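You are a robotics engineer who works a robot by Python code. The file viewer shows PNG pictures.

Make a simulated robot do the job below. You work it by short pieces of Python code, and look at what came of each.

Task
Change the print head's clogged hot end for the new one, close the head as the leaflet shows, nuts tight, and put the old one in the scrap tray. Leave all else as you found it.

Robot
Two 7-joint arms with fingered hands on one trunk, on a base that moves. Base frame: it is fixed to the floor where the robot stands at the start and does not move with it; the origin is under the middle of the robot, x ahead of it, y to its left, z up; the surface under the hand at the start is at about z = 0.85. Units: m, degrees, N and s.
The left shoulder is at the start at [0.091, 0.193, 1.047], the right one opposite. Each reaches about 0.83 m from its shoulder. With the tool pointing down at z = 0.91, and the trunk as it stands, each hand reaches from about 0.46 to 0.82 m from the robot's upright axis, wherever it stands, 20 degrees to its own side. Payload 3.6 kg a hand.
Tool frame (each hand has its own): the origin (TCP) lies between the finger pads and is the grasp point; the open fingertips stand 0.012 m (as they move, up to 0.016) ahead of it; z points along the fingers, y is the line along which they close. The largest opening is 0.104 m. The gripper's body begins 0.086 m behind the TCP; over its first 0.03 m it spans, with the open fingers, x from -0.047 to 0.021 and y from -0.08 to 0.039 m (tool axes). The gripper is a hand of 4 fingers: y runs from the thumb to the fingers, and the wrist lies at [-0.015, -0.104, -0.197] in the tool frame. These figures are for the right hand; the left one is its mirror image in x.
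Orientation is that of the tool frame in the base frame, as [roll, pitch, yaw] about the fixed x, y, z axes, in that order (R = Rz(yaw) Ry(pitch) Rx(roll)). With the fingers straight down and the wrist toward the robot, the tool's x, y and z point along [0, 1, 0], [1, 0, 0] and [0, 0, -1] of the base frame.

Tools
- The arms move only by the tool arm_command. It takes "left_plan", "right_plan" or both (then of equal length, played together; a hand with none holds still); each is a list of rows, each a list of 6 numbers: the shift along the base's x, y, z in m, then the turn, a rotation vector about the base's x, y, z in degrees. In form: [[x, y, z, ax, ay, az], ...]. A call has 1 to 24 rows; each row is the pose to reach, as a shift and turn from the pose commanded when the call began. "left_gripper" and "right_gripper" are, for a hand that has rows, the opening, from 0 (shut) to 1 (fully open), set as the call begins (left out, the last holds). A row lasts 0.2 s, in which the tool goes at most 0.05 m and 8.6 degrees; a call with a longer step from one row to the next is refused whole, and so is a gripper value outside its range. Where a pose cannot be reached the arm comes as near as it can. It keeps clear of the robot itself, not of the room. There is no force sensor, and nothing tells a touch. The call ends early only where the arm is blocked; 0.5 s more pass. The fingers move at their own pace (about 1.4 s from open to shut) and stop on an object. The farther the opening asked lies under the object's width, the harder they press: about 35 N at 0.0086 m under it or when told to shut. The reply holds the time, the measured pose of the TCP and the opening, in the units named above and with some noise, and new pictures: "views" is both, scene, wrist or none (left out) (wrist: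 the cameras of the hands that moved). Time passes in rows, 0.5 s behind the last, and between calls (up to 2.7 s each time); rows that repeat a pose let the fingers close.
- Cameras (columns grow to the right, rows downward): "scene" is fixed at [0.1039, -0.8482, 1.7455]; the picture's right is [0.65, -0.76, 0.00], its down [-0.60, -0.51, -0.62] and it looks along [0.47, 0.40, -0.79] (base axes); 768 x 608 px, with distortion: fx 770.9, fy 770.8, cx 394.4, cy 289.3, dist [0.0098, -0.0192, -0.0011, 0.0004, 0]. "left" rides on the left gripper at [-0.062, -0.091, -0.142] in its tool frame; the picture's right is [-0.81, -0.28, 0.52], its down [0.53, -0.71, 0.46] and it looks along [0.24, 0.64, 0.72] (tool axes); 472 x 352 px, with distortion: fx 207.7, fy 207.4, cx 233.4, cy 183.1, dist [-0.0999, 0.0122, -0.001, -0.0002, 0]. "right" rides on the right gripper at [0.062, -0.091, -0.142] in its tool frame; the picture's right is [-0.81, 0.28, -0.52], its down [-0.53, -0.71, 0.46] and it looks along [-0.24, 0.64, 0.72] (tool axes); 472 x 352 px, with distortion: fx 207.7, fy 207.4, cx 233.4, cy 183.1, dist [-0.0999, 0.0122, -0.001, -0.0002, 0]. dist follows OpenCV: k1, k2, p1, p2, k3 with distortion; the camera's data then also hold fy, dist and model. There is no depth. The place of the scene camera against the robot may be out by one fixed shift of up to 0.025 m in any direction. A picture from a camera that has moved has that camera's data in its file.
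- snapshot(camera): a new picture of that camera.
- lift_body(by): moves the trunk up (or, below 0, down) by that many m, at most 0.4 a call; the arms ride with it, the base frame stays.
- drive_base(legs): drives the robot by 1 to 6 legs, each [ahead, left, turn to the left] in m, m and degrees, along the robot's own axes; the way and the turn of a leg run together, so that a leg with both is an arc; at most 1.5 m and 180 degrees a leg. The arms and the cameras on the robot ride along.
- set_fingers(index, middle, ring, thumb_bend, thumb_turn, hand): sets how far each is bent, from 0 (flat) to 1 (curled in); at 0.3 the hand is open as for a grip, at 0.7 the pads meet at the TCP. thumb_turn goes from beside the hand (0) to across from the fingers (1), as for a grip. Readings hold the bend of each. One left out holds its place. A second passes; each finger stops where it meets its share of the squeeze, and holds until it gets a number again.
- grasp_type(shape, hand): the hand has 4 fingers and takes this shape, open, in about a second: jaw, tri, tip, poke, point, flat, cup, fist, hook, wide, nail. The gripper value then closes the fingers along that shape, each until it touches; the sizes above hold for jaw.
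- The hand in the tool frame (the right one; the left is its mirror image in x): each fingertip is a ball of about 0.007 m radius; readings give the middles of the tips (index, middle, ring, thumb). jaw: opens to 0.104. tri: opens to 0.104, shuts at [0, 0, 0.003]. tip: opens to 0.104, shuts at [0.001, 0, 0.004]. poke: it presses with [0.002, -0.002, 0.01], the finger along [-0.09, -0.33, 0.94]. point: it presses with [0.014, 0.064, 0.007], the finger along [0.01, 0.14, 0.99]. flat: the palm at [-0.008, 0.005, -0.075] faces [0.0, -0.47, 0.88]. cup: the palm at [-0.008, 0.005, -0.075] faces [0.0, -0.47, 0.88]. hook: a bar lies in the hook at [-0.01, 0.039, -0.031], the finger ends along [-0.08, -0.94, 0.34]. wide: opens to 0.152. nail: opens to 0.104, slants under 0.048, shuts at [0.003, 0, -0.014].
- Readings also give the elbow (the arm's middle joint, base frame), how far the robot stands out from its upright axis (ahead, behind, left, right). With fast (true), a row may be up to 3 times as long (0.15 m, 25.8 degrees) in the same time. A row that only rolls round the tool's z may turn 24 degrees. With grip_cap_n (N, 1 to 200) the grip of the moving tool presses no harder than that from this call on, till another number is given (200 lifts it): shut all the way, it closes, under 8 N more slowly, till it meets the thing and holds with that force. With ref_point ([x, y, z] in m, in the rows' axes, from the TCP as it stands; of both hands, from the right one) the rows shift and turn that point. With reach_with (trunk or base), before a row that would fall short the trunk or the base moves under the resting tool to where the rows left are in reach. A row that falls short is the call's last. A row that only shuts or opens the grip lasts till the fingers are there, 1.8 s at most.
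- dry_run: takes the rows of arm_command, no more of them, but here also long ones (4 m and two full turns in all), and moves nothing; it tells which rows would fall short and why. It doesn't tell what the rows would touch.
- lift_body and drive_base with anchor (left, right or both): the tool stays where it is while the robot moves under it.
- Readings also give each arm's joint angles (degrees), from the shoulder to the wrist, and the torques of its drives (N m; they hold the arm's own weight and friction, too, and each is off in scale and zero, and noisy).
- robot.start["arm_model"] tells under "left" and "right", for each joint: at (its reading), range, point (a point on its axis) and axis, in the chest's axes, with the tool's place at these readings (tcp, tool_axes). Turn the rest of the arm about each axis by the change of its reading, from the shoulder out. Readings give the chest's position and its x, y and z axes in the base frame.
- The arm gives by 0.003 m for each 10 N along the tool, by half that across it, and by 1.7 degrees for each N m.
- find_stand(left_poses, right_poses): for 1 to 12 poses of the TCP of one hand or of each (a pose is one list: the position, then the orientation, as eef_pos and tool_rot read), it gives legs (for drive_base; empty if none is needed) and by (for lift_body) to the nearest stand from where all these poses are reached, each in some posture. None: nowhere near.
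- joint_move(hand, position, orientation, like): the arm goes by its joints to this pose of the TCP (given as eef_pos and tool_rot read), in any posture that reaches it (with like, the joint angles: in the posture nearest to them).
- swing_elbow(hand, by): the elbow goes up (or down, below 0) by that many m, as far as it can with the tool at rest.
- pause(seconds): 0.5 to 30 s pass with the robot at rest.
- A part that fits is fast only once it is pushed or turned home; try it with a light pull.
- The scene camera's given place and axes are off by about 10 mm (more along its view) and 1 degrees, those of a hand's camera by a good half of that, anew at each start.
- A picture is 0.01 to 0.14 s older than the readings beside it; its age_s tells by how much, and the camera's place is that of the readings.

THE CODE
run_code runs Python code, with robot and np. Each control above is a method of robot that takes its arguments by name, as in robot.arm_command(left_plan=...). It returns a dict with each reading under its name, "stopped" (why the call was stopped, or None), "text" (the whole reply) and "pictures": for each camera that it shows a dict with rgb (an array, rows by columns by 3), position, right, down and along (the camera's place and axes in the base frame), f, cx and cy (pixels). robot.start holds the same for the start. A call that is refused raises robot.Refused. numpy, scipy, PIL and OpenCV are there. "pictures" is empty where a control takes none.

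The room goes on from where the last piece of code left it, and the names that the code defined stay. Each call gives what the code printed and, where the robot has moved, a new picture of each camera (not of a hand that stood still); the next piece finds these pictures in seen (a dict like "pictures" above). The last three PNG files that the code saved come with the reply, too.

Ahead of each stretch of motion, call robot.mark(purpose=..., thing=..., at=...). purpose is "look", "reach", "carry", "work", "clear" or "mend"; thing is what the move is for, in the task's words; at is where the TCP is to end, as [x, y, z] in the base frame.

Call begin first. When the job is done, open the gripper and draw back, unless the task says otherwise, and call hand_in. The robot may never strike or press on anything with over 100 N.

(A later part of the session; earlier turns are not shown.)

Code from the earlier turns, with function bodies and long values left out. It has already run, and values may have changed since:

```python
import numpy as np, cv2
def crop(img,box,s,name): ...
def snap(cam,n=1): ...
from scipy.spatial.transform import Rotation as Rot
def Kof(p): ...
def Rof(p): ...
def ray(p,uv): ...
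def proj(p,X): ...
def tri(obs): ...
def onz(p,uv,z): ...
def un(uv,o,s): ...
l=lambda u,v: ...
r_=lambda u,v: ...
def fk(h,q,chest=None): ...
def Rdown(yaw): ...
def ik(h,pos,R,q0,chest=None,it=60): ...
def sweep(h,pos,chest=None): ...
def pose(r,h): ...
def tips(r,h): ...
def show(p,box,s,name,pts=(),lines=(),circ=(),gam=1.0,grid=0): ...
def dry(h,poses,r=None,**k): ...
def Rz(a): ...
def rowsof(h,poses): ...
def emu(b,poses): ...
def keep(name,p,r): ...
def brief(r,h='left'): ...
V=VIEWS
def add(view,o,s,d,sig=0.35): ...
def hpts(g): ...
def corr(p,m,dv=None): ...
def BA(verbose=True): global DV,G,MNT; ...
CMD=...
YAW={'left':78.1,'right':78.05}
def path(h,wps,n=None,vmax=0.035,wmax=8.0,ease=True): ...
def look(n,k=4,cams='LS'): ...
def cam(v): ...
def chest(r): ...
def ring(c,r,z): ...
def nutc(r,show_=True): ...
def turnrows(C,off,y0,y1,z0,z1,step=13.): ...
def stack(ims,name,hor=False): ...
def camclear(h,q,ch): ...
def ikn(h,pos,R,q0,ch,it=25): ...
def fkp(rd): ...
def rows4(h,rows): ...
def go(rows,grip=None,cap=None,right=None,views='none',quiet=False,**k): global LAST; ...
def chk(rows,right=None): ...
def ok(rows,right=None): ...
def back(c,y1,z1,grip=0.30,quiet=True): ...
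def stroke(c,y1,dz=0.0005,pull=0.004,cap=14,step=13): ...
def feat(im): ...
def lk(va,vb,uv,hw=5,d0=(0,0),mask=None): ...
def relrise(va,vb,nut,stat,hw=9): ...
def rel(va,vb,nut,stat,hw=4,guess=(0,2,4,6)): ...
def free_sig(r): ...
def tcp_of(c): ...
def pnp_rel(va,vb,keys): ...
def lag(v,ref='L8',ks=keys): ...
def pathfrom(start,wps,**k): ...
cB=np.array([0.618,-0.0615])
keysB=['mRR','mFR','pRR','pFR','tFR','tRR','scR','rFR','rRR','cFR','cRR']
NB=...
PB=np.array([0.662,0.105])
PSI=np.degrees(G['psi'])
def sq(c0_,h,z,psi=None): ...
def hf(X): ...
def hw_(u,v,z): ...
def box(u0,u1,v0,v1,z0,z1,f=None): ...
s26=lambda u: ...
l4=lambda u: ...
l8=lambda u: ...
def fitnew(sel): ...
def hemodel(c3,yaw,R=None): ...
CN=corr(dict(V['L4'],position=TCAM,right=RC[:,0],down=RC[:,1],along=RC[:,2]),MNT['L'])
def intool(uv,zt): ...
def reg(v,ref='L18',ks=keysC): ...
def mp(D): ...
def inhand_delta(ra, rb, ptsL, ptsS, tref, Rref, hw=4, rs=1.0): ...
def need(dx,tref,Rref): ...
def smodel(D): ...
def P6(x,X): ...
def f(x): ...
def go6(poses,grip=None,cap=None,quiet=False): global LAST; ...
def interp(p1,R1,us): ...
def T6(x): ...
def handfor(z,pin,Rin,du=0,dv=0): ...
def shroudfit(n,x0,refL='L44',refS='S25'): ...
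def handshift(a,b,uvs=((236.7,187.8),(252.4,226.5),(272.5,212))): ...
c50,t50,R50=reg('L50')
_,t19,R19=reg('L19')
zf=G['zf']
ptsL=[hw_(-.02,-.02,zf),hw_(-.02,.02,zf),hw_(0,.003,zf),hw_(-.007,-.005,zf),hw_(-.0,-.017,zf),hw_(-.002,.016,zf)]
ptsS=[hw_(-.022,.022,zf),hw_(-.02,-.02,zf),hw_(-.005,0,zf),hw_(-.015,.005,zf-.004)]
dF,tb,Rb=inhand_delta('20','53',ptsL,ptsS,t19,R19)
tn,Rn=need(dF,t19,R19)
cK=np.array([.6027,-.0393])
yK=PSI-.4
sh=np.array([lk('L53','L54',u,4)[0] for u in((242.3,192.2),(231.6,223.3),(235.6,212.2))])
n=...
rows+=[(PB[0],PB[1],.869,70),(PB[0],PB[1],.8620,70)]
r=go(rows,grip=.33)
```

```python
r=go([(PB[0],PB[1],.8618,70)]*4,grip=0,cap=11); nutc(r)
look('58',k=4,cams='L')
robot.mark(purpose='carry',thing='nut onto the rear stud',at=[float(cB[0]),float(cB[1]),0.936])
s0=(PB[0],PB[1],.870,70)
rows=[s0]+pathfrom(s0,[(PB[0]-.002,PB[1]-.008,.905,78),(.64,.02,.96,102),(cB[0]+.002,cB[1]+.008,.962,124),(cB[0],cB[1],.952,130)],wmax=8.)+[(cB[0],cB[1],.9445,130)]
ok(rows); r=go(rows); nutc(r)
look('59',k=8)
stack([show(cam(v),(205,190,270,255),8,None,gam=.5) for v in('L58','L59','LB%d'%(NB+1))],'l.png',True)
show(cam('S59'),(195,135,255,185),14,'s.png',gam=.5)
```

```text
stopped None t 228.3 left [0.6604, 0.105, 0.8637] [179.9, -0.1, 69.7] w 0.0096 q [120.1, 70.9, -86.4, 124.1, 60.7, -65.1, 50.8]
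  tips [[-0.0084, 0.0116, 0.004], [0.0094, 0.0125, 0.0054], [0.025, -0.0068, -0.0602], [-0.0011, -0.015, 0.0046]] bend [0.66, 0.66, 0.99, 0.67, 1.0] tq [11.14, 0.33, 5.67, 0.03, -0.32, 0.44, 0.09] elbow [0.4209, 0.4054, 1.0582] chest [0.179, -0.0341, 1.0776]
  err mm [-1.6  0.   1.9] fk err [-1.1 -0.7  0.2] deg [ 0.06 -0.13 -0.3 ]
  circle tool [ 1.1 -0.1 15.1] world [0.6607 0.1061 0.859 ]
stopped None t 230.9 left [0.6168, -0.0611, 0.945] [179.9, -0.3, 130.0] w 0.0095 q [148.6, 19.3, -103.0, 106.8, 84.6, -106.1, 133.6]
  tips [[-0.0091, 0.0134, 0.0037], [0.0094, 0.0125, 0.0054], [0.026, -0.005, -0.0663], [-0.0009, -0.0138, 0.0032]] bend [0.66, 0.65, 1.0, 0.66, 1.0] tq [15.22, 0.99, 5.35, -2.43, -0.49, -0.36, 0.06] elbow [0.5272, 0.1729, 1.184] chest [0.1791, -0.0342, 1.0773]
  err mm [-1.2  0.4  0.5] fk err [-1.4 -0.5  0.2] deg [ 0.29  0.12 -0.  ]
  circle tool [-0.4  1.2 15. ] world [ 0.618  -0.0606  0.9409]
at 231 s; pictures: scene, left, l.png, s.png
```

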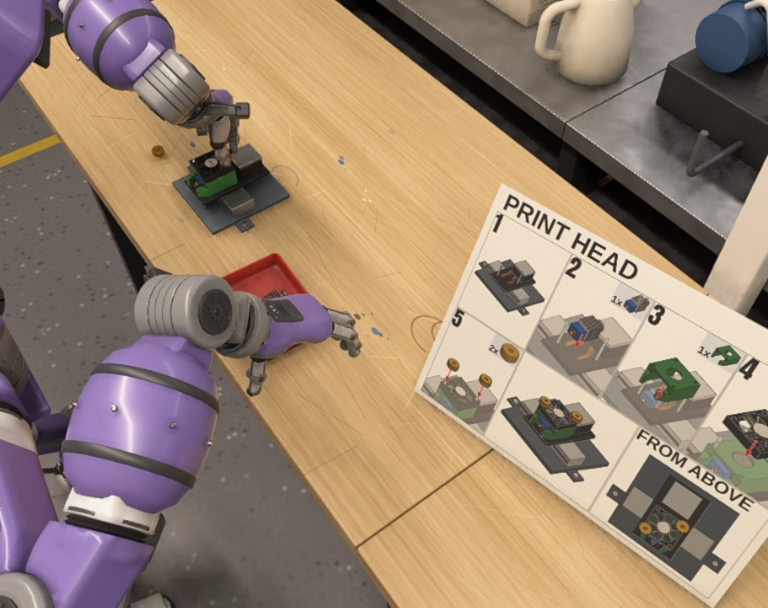

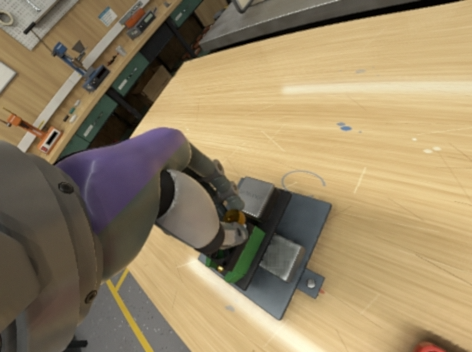

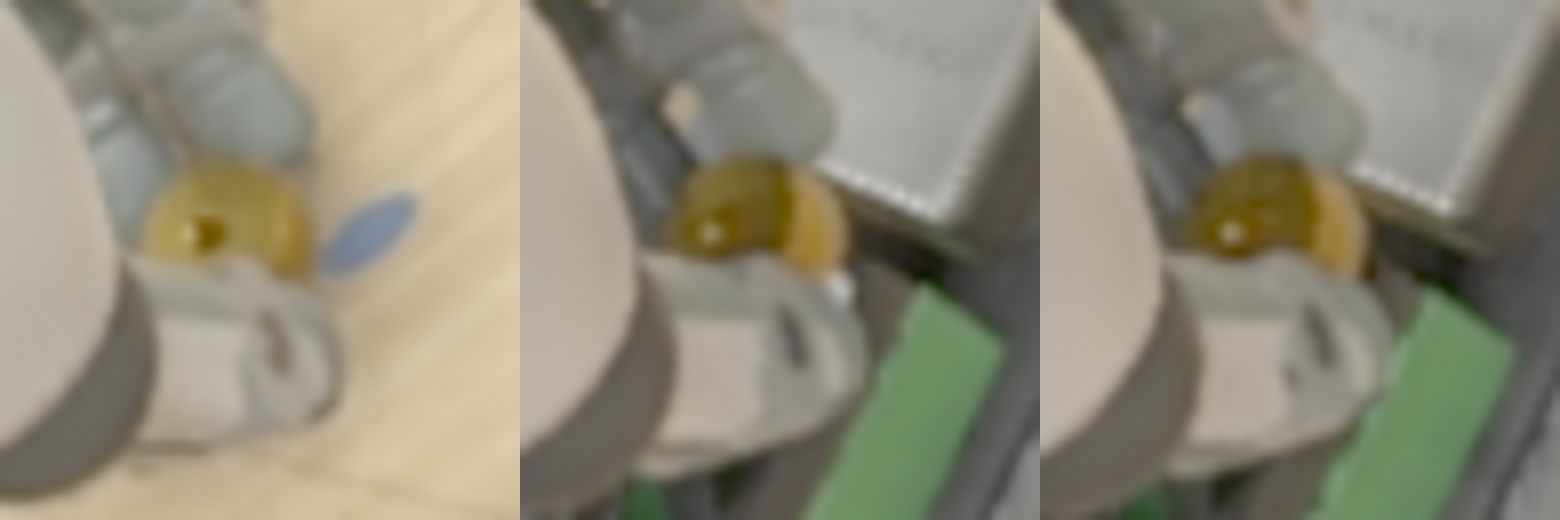

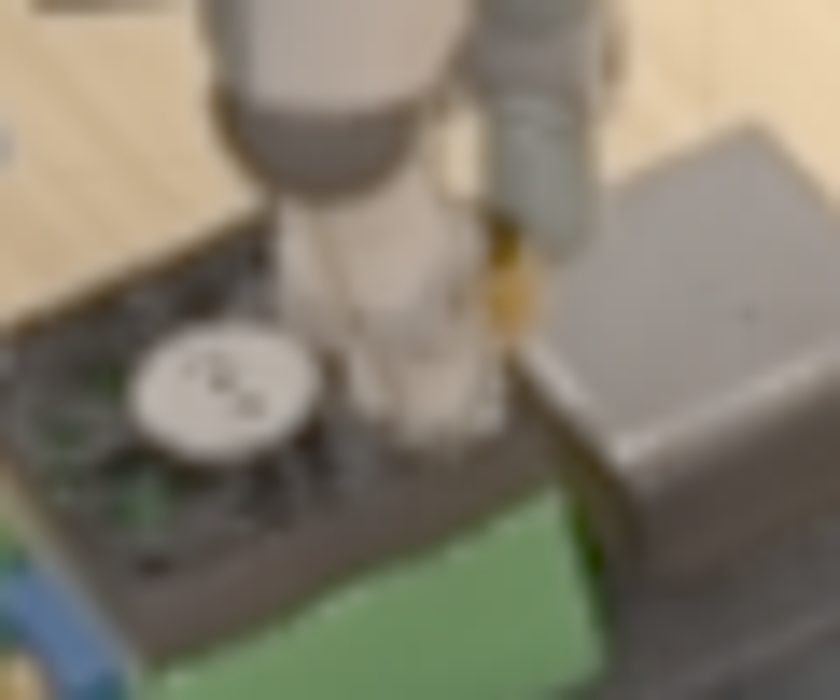

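```python
def nutpos(v,ref,ks,base,ztop=None,dz=None):
    c,e,n=pnp_rel(ref,v,ks); t,R=tcp_of(c)
    # nut outline and hole, against the base picture
    ds=[lk(base,v,u,h) for u,h in(((231,216),5),((240,216),4))]
    d=np.mean([a for a,q in ds],0); uv=np.array([229.6,218.2])+d
    z=ztop if ztop else t[2]+dz
    X=onz(c,uv,z); print(v,'tcp',t,'d',[a.round(2).tolist() for a,q in ds],'nut',X); return X,t
for v,z in(('LB2',.9348),('LB3',.9351),('LB4',.9353),('LB5',.9356),('LB6',.9358),('LB7',.9361)): nutpos(v,'LB2',keysB,'L59',ztop=z)
nutpos('LB8','LB2',keysB,'L59',dz=-.0002); Xn,t=nutpos('L59','LB2',keysB,'L59',dz=-.0003)
print(NB)
```

```text
LB2 tcp [ 0.6164 -0.062   0.9346] d [[-0.22, -0.51], [0.13, 0.66]] nut [ 0.6167 -0.0615  0.9348]
LB3 tcp [ 0.6169 -0.0616  0.935 ] d [[-0.11, 0.07], [0.43, 1.31]] nut [ 0.6167 -0.0614  0.9351]
LB4 tcp [ 0.617  -0.0615  0.9353] d [[0.11, 0.28], [0.53, 1.36]] nut [ 0.6168 -0.0615  0.9353]
LB5 tcp [ 0.6173 -0.0614  0.9361] d [[0.0, 0.55], [0.66, 2.52]] nut [ 0.6165 -0.0613  0.9356]
LB6 tcp [ 0.6169 -0.0613  0.9374] d [[0.84, 0.61], [1.54, 1.34]] nut [ 0.617  -0.0611  0.9358]
LB7 tcp [ 0.6165 -0.0624  0.9375] d [[-1.45, 0.34], [0.62, 1.27]] nut [ 0.6165 -0.0604  0.9361]
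LB8 tcp [ 0.617  -0.0612  0.9407] d [[0.08, -0.28], [0.45, 0.99]] nut [ 0.6172 -0.0608  0.9405]
L59 tcp [ 0.6165 -0.0616  0.9448] d [[-0.0, 0.0], [-0.0, 0.0]] nut [ 0.617  -0.0607  0.9445]
7
at 231 s; pictures: none, as the robot has not moved
```

```python
cB2=cB+np.array([-.0003,-.0005])
r=go([(cB2[0],cB2[1],z,130) for z in(.9415,.9385,.9362,.9345)]); nutc(r)
look('60',k=6); nutpos('L60','LB2',keysB,'L59',dz=-.0003)
stack([show(cam(v),(205,190,270,255),8,None,gam=.5) for v in('L59','L60','LB7')],'l.png',True)
```

```text
stopped None t 232.0 left [0.6168, -0.0618, 0.9366] [179.8, -0.2, 130.1] w 0.0096 q [147.6, 19.2, -103.4, 107.2, 83.6, -105.6, 134.2]
  tips [[-0.0084, 0.0114, 0.004], [0.0094, 0.0125, 0.0054], [0.026, -0.005, -0.0663], [0.0001, -0.014, 0.0031]] bend [0.66, 0.66, 1.0, 0.65, 1.0] tq [13.6, 0.04, 4.35, -1.82, -0.29, -0.02, 0.13] elbow [0.5243, 0.1675, 1.1803] chest [0.1788, -0.0341, 1.0774]
  err mm [-0.9  0.2  2.1] fk err [-1.3 -0.8  1.6] deg [ 0.28 -0.02  0.1 ]
  circle tool [ 1.2  0.5 14.5] world [ 0.6164 -0.0605  0.9324]
L60 tcp [ 0.6168 -0.0621  0.9368] d [[0.41, -1.61], [0.02, 0.88]] nut [ 0.6176 -0.0613  0.9365]
at 232 s; pictures: scene, left, l.png
```

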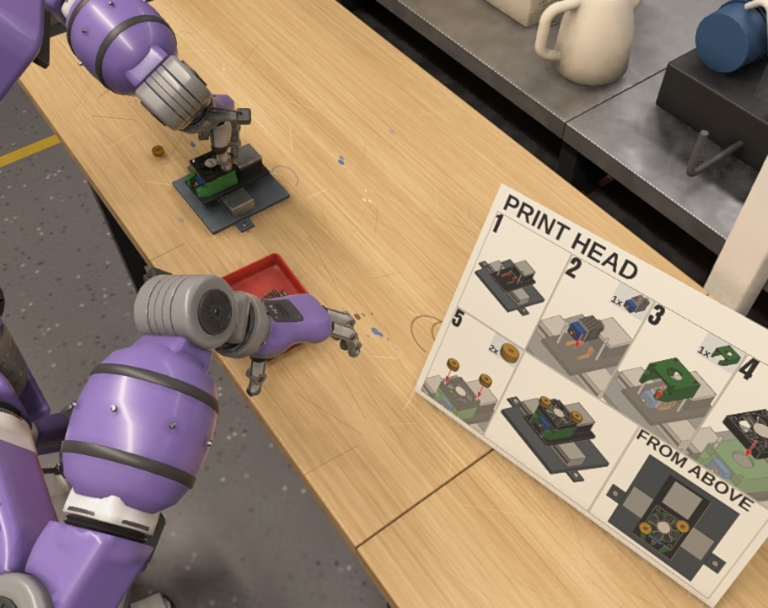

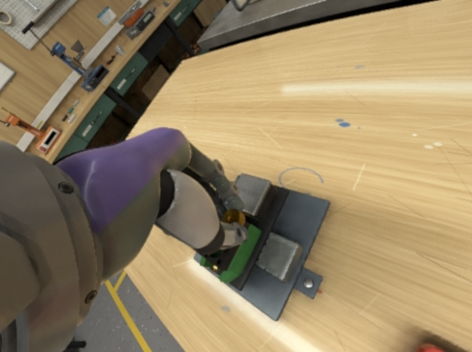

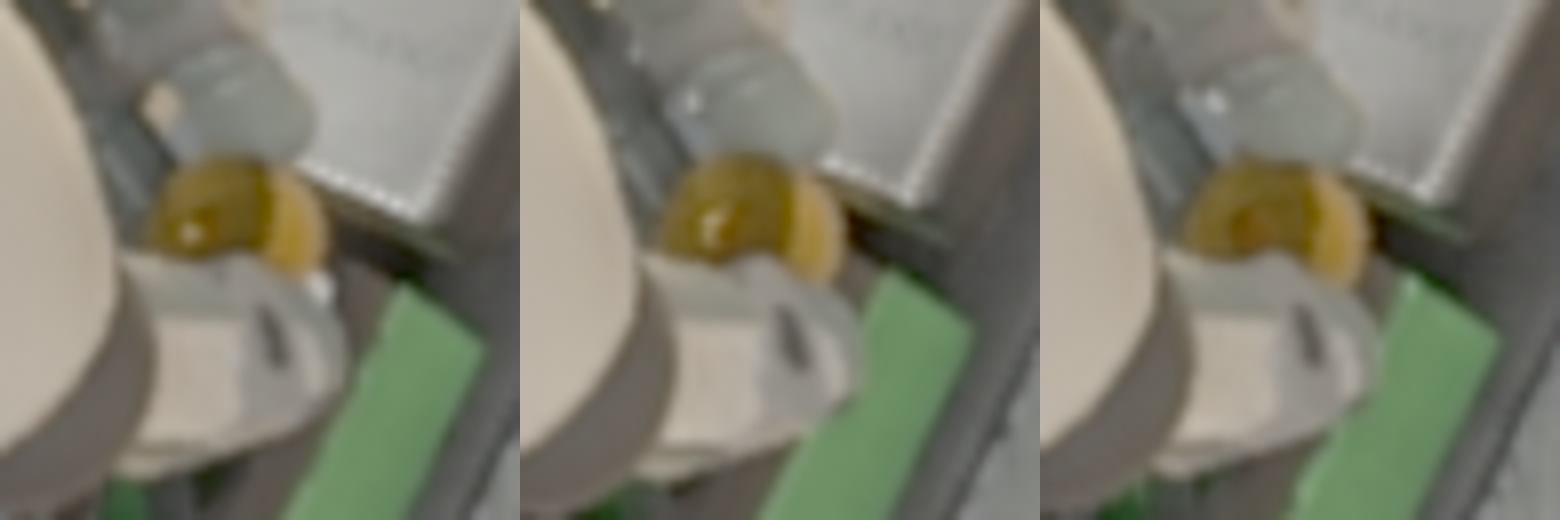

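```python
robot.mark(purpose='work',thing='rear nut: screw on',at=[float(cB[0]),float(cB[1]),0.935])
rows=turnrows(cB2,(0,0),130,-43,.9345,.9345,step=12)+[(cB2[0],cB2[1],.9365,-51),(cB2[0],cB2[1],.9395,-55)]
ok(rows); r=go(rows,cap=13); nutc(r); ON={'B':185}
look('61',k=6)
keysB2=['scL','rFL','rRL','tFL','tRL','pFL','pRL','cFL','cRL','mFL','mRL']
for v in('L15','LBa7','L61'):
    c,e,n=pnp_rel('L15',v,keysB2); print(v,tcp_of(c)[0],e,n)
print(rel('L15','L61','nutB',['scL','rFL','rRL','mFL'],4))
stack([show(cam(v),(205,190,270,255),8,None,gam=.6) for v in('LBa7','L61')],'l.png',True)
```

```text
stopped None t 235.8 left [0.6164, -0.0622, 0.938] [179.8, -0.5, -54.8] w 0.0087 q [128.4, 29.4, -83.9, 76.5, 128.7, -93.9, -81.4]
  tips [[-0.0085, 0.0123, 0.0042], [0.008, 0.0114, 0.0048], [0.026, -0.005, -0.0663], [-0.0004, -0.0139, 0.0025]] bend [0.67, 0.66, 1.0, 0.66, 1.0] tq [19.36, -1.46, 7.62, -0.2, 1.57, 0.41, 0.13] elbow [0.5411, 0.2156, 1.0918] chest [0.1795, -0.0332, 1.0787]
  err mm [-1.3 -0.2 -1.5] fk err [-0.6  0.5 -2.1] deg [-0.52 -0.12  0.2 ]
  circle tool [-0.9  0.3 14.2] world [ 0.6157 -0.0617  0.9342]
L15 [ 0.6172 -0.0617  0.9341] 1.8514242583478335e-08 11
LBa7 [ 0.6175 -0.0617  0.9366] 0.06886064947274596 11
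L61 [ 0.6173 -0.0619  0.9383] 0.07695564405241063 11
(2.66, 0.89)
at 236 s; pictures: scene, left, l.png
```

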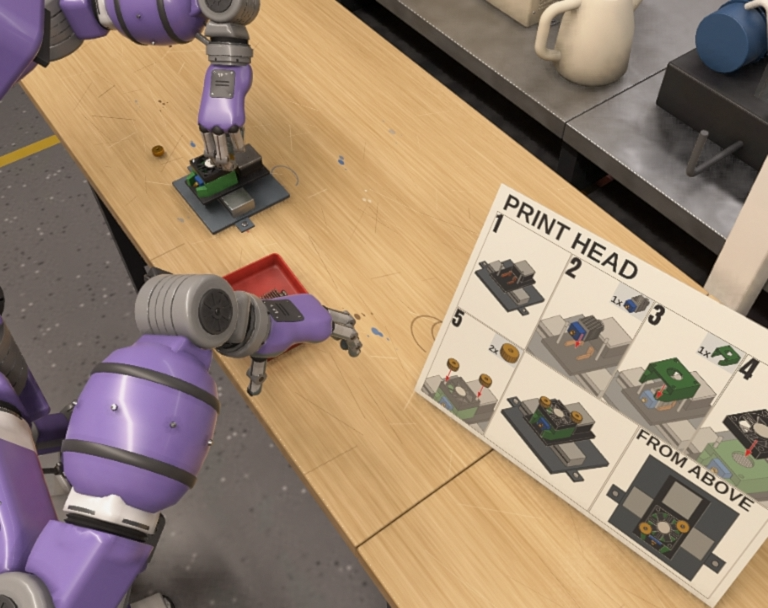

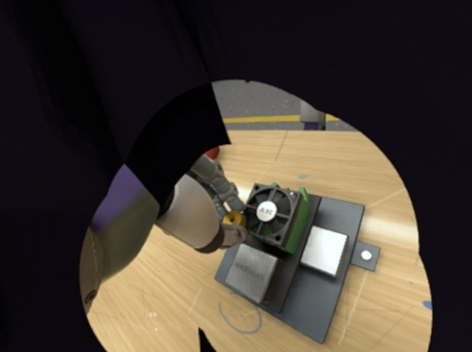

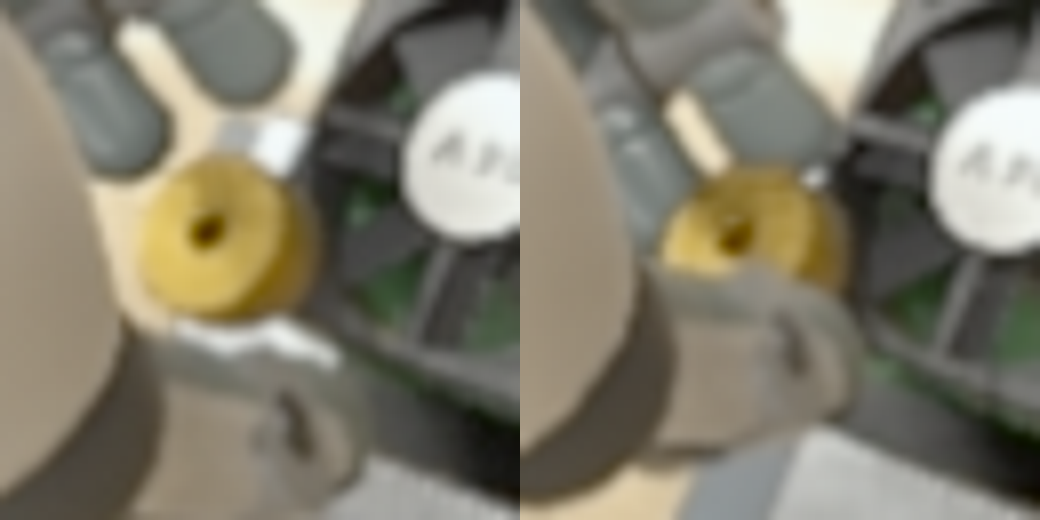

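```python
def drag(r):
    T=np.array(r['left_fingertips']); return 1000*((T[0,0]+T[1,0])/2-T[3,0])
cB2=cB+np.array([-.0002,-.0002]); zg=.9350; k=0
for i in range(6):
    k+=1; zg-=.00025
    back(cB2,130,zg)
    r=stroke(cB2,-55,dz=-.0003,pull=0,cap=14); ON['B']+=185
    look('Bon%d'%k,cams='L',k=3); print('ON',ON,'drag',round(drag(r),1),'rise',rel('L15','LBon%d'%k,'nutB',['scL','rFL','rRL','mFL'],4,guess=(0,1,2)))
    if drag(r)>3 or r['left_joint torques'][6]<-.1 or r['left_grip_width']<.005: break
stack([show(cam('LBon%d'%i),(205,190,270,255),7,None,gam=.6) for i in(1,k-1,k)],'l.png',True)
```

```text
stopped None t 242.9 left [0.6181, -0.0609, 0.9346] [179.4, -0.6, -55.2] w 0.0098 q [130.2, 29.5, -86.8, 76.3, 130.9, -92.9, -83.0]
  tips [[-0.0096, 0.0109, 0.0042], [0.0088, 0.0104, 0.0041], [0.0248, -0.0044, -0.066], [-0.0008, -0.0151, 0.0024]] bend [0.67, 0.67, 1.0, 0.65, 1.0] tq [17.29, -1.9, 5.97, 0.8, 1.29, 0.05, 0.19] elbow [0.5402, 0.2204, 1.0956] chest [0.1793, -0.0333, 1.0771]
  err mm [0.3 0.8 0.1] fk err [-1.3  0.4  1.3] deg [-0.84  0.15 -0.2 ]
  circle tool [-0.7 -0.6 14.5] world [ 0.6182 -0.06    0.931 ]
ON {'B': 370} drag 0.4 rise (2.01, 0.96)
stopped None t 250.6 left [0.6165, -0.0618, 0.9362] [179.6, -0.6, -55.0] w 0.0101 q [128.1, 29.6, -83.4, 76.7, 128.5, -93.9, -81.5]
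  tips [[-0.0083, 0.0104, 0.0047], [0.0084, 0.0104, 0.0037], [0.0244, -0.0052, -0.0665], [-0.0012, -0.0149, 0.003]] bend [0.68, 0.67, 1.0, 0.64, 1.0] tq [17.91, -1.37, 5.86, 0.02, 0.95, 0.47, 0.02] elbow [0.544, 0.217, 1.0842] chest [0.1784, -0.0337, 1.077]
  err mm [-1.3 -0.1  2. ] fk err [-1.9 -0.   1. ] deg [-0.72 -0.02 -0.  ]
  circle tool [ 0.1 -0.9 14.1] world [ 0.6173 -0.0614  0.9324]
ON {'B': 555} drag 1.2 rise (2.32, 0.94)
stopped None t 258.4 left [0.6169, -0.0623, 0.9361] [179.8, -0.3, -55.0] w 0.0119 q [128.2, 29.2, -83.7, 76.3, 128.5, -94.2, -81.6]
  tips [[-0.0074, 0.0124, 0.0044], [0.0087, 0.0113, 0.0036], [0.0254, -0.0041, -0.0651], [-0.0003, -0.0156, 0.0027]] bend [0.66, 0.67, 1.0, 0.64, 1.0] tq [17.69, -0.34, 5.1, 0.42, 0.72, -0.11, 0.18] elbow [0.5393, 0.2115, 1.0894] chest [0.1781, -0.0341, 1.0772]
  err mm [-0.9 -0.6  2.1] fk err [-2.2 -0.9  0.7] deg [-0.36 -0.01 -0.  ]
  circle tool [-0.2 -0.7 14.9] world [ 0.6173 -0.0618  0.9325]
ON {'B': 740} drag 0.9 rise (1.52, 0.97)
stopped None t 265.6 left [0.6174, -0.0614, 0.9339] [179.3, -0.3, -55.1] w 0.0119 q [127.8, 29.2, -83.7, 76.0, 128.6, -94.1, -82.0]
  tips [[-0.0078, 0.0121, 0.0036], [0.0091, 0.0107, 0.0042], [0.0246, -0.0047, -0.0657], [-0.0005, -0.016, 0.0031]] bend [0.66, 0.67, 1.0, 0.64, 1.0] tq [17.51, -1.57, 6.25, 0.37, 1.27, 0.5, 0.0] elbow [0.5394, 0.2165, 1.0885] chest [0.1804, -0.0334, 1.0797]
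  err mm [-0.4  0.3  0.2] fk err [ 0.8 -0.4  1.4] deg [-0.65  0.4  -0.1 ]
  circle tool [-0.4 -1.  15. ] world [ 0.618  -0.0606  0.9303]
ON {'B': 925} drag 1.2 rise (0.65, 0.95)
stopped None t 272.9 left [0.6166, -0.0621, 0.9327] [179.9, -0.1, -55.0] w 0.0108 q [128.5, 29.2, -84.2, 76.4, 128.6, -94.0, -81.5]
  tips [[-0.0086, 0.0109, 0.0032], [0.009, 0.012, 0.0039], [0.025, -0.0042, -0.0663], [-0.0002, -0.0154, 0.0021]] bend [0.68, 0.67, 1.0, 0.65, 1.0] tq [17.87, -1.52, 5.87, 0.82, 1.08, 0.34, 0.16] elbow [0.5397, 0.2167, 1.0881] chest [0.1798, -0.0343, 1.0779]
  err mm [-1.2 -0.4 -0.8] fk err [-0.6 -0.9  1.3] deg [-0.14  0.02 -0.  ]
  circle tool [ 0.9 -0.5 14.9] world [ 0.6176 -0.0626  0.9296]
ON {'B': 1110} drag 0.4 rise (0.31, 0.95)
stopped None t 280.1 left [0.6167, -0.0623, 0.9327] [179.5, -0.3, -55.2] w 0.0107 q [126.8, 29.1, -81.9, 76.1, 127.4, -95.0, -81.3]
  tips [[-0.0078, 0.0124, 0.0037], [0.0074, 0.0112, 0.0036], [0.0252, -0.0044, -0.0665], [0.0, -0.0156, 0.0029]] bend [0.67, 0.67, 1.0, 0.65, 1.0] tq [16.92, -1.6, 5.89, 0.74, 1.05, 0.12, 0.13] elbow [0.5435, 0.2166, 1.0819] chest [0.1788, -0.034, 1.079]
  err mm [-1.1 -0.6 -0.5] fk err [-1.2 -0.6  1.4] deg [-0.53  0.24 -0.2 ]
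  circle tool [-1.2 -0.8 14.8] world [ 0.6167 -0.0609  0.9293]
ON {'B': 1295} drag -0.2 rise (2.59, 0.32)
at 280 s; pictures: scene, left, l.png
```

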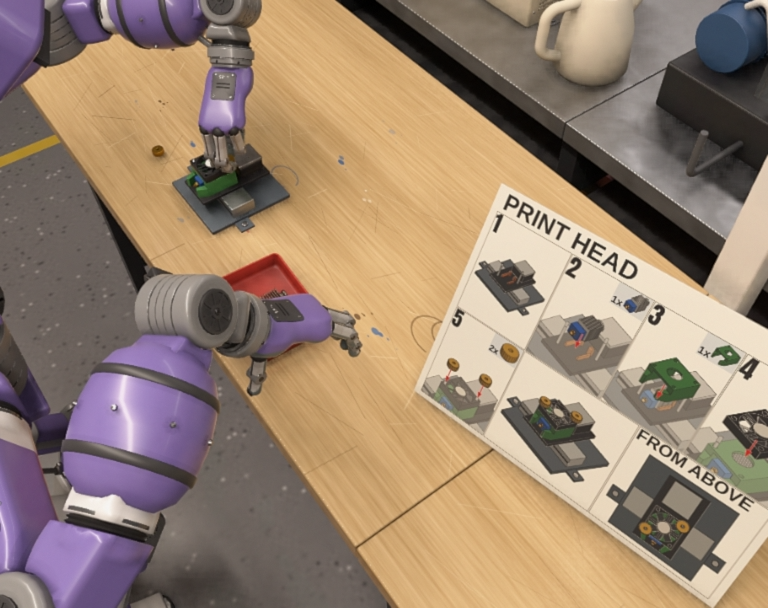

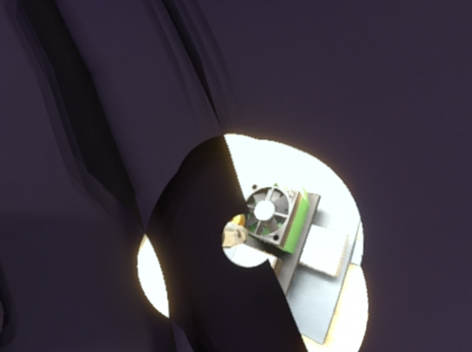

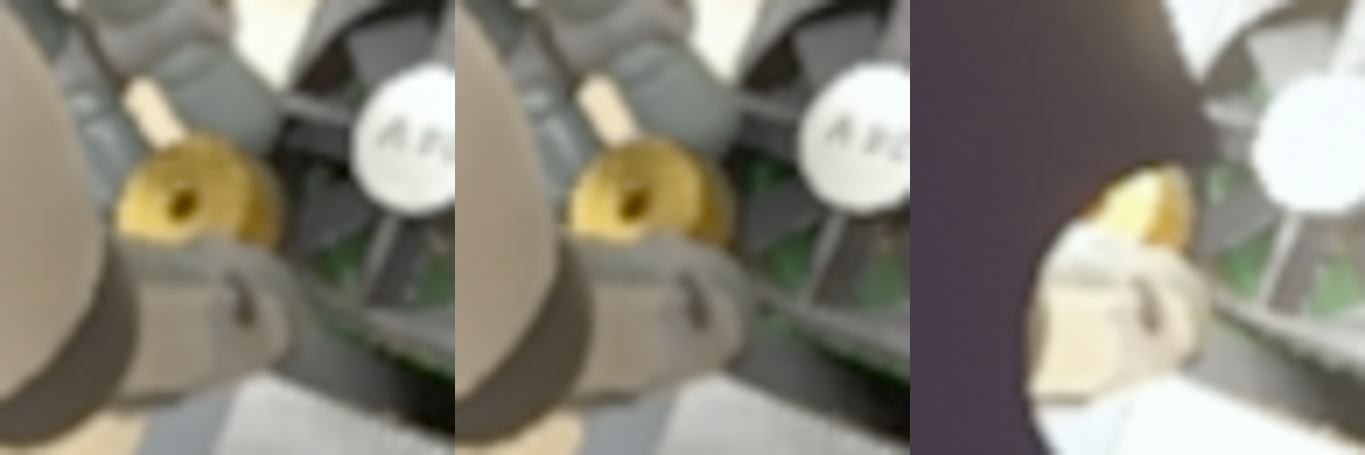

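```python
def seg(c,y1,z,cap=None,grip=None,step=11):
    y0=YAW['left']; rows=([(c[0],c[1],z,y0)] if grip is not None else [])+turnrows(c,(0,0),y0,y1,z,z,step=step); ok(rows)
    r=go(rows,grip=grip,cap=cap,quiet=True); p,R=pose(r,'left'); er=np.degrees(Rot.from_matrix(R@CMD['left'][1].T).as_rotvec())
    print('yaw',y1,'drag',round(drag(r),1),'tips',(np.array(r['left_fingertips'])[[0,1,3]]*1000).round(1).tolist(),'tq',r['left_joint torques'],'err',((p-CMD['left'][0])*1000).round(1),er.round(2)); return r
robot.mark(purpose='work',thing='rear nut: tighten',at=[float(cB[0]),float(cB[1]),0.933])
back(cB2,130,.9332); look('Bt0',cams='L')
for i,y in enumerate((70,10,-45)):
    r=seg(cB2,y,.9332,cap=20,grip=0 if i==0 else None); look('Bt%d'%(i+1),cams='L',k=3)
    if drag(r)>3 or r['left_joint torques'][6]<-.12: break
ON['B']+=130-y; print(ON)
stack([show(cam('LBt%d'%j),(205,190,270,255),6,None,gam=.6) for j in range(i+2)],'l.png',True)
```

```text
yaw 70 drag 1.6 tips [[-8.7, 12.4, 3.7], [8.6, 11.5, 3.2], [-1.6, -13.6, 2.9]] tq [14.07, -0.4, 6.24, -3.01, -1.17, 0.38, 0.08] err [-2.5 -1.1  0.3] [ 0.56 -0.21 -0.3 ]
yaw 10 drag 0.2 tips [[-9.2, 12.3, 3.3], [9.9, 11.8, 5.0], [0.2, -13.0, 2.6]] tq [14.43, -1.84, 7.24, -1.51, 0.2, 1.53, 0.07] err [-1.4  1.3  0.1] [-0.08 -0.12  0.1 ]
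yaw -45 drag 0.2 tips [[-9.2, 12.3, 3.3], [9.9, 11.8, 5.0], [0.2, -13.0, 2.6]] tq [16.57, -2.11, 6.24, 0.14, 1.21, 0.56, -0.03] err [0.2 0.3 0.4] [-0.14 -0.14  0.3 ]
{'B': 1470}
at 289 s; pictures: scene, left, l.png
```

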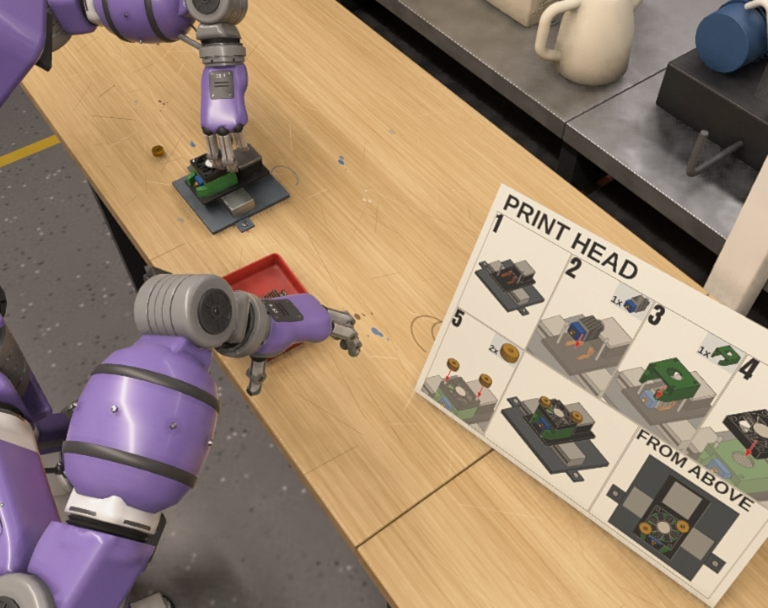

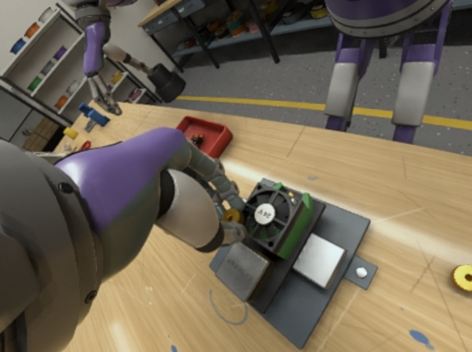

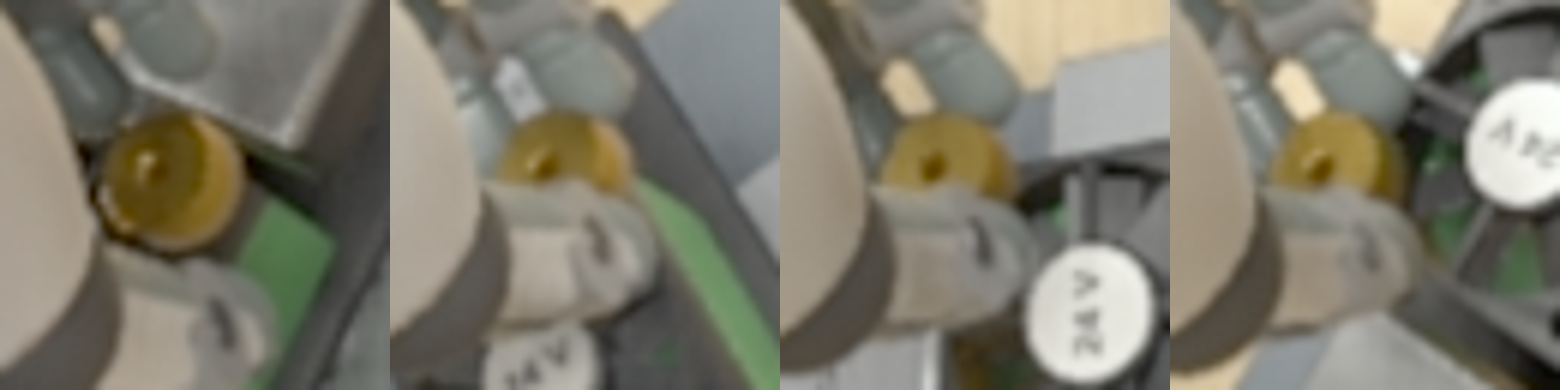

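```python
robot.mark(purpose="work",thing="rear nut (tighten)",at=[float(cB2[0]),float(cB2[1]),0.9332])
back(cB2,130,.9332)
look('Bu0')
print(rel('L15','LBu0','nutB',['scL','rFL','rRL','mFL'],7))
r=seg(cB2,90,.9332,cap=20,grip=0)
look('Bu1',cams='L')
stack([show(cam('LBu0'),(150,130,330,290),4,None),show(cam('LBu1'),(150,130,330,290),4,None)],'a.png',hor=True)
```

```text
(-0.54, 0.62)
yaw 90 drag 1.8 tips [[-9.1, 11.5, 3.7], [10.7, 9.7, 3.4], [-1.0, -14.0, 2.1]] tq [14.18, -1.19, 6.43, -2.55, -1.02, 0.59, 0.14] err [-0.2  0.7  2.4] [ 0.2  0.2 -0.4]
at 293 s; pictures: scene, left, a.png
```

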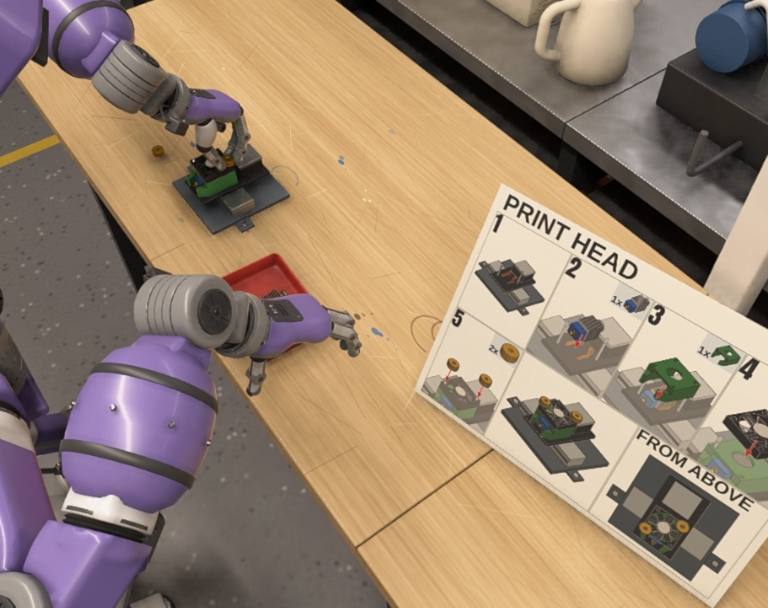

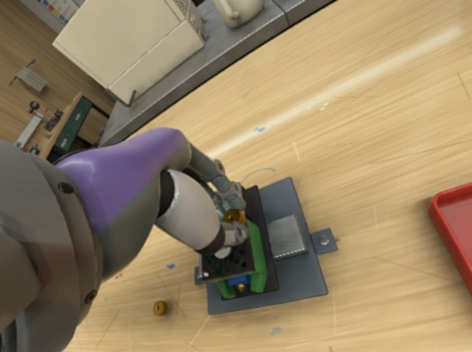

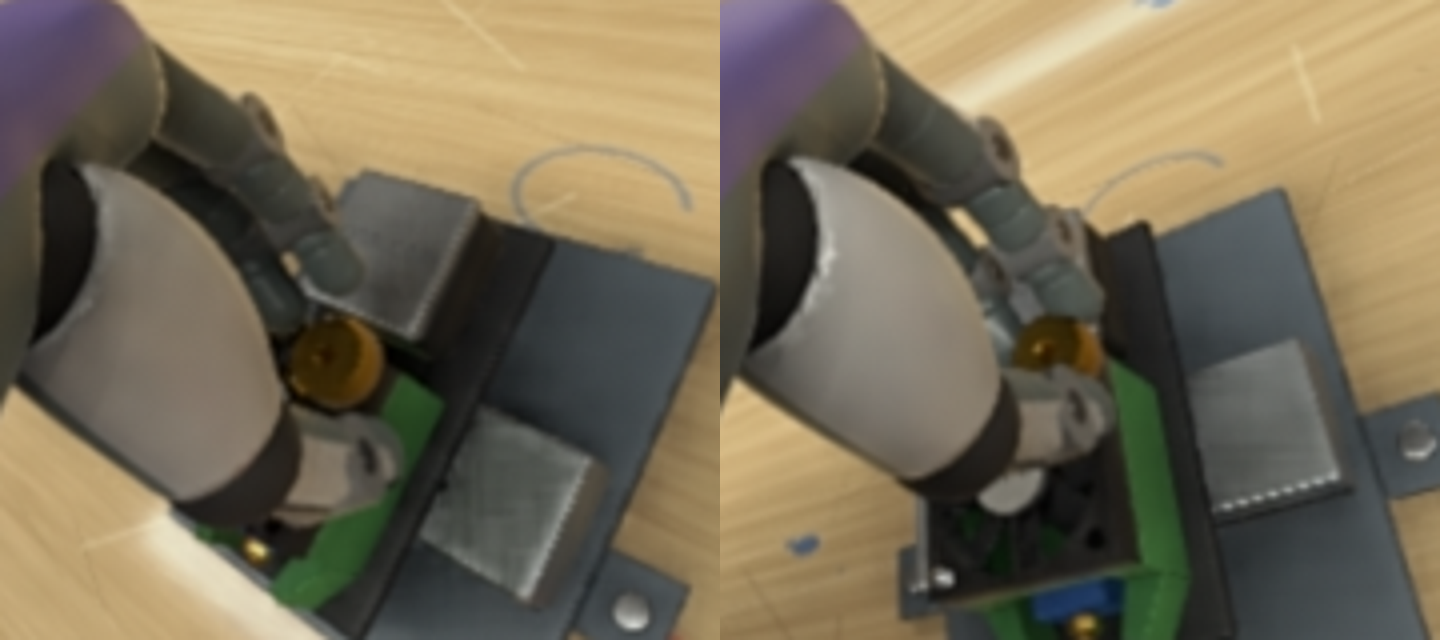

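```python
r=seg(cB2,30,.9332)
look('Bu2',cams='L')
if drag(r)<3: 
    r=seg(cB2,-45,.9332); look('Bu3',cams='L')
stack([show(cam(v),(190,180,290,270),5,None) for v in ['LBu1','LBu2','LBu3'] if v in V],'a.png',hor=True)
```

```text
yaw 30 drag 0.1 tips [[-10.1, 11.4, 3.9], [8.3, 10.5, 2.8], [-1.0, -14.0, 2.1]] tq [13.71, -2.96, 7.03, -0.55, 0.39, 1.47, 0.15] err [0.4 1.7 1. ] [-0.2  -0.46 -0.1 ]
yaw -45 drag 2.2 tips [[-9.5, 11.0, 2.8], [7.8, 11.2, 3.6], [-3.0, -13.5, 3.0]] tq [17.55, -2.39, 5.93, 0.38, 1.2, 0.23, 0.06] err [-0.1 -0.1  0.4] [-0.78 -0.07  0.2 ]
at 297 s; pictures: scene, left, a.png
```

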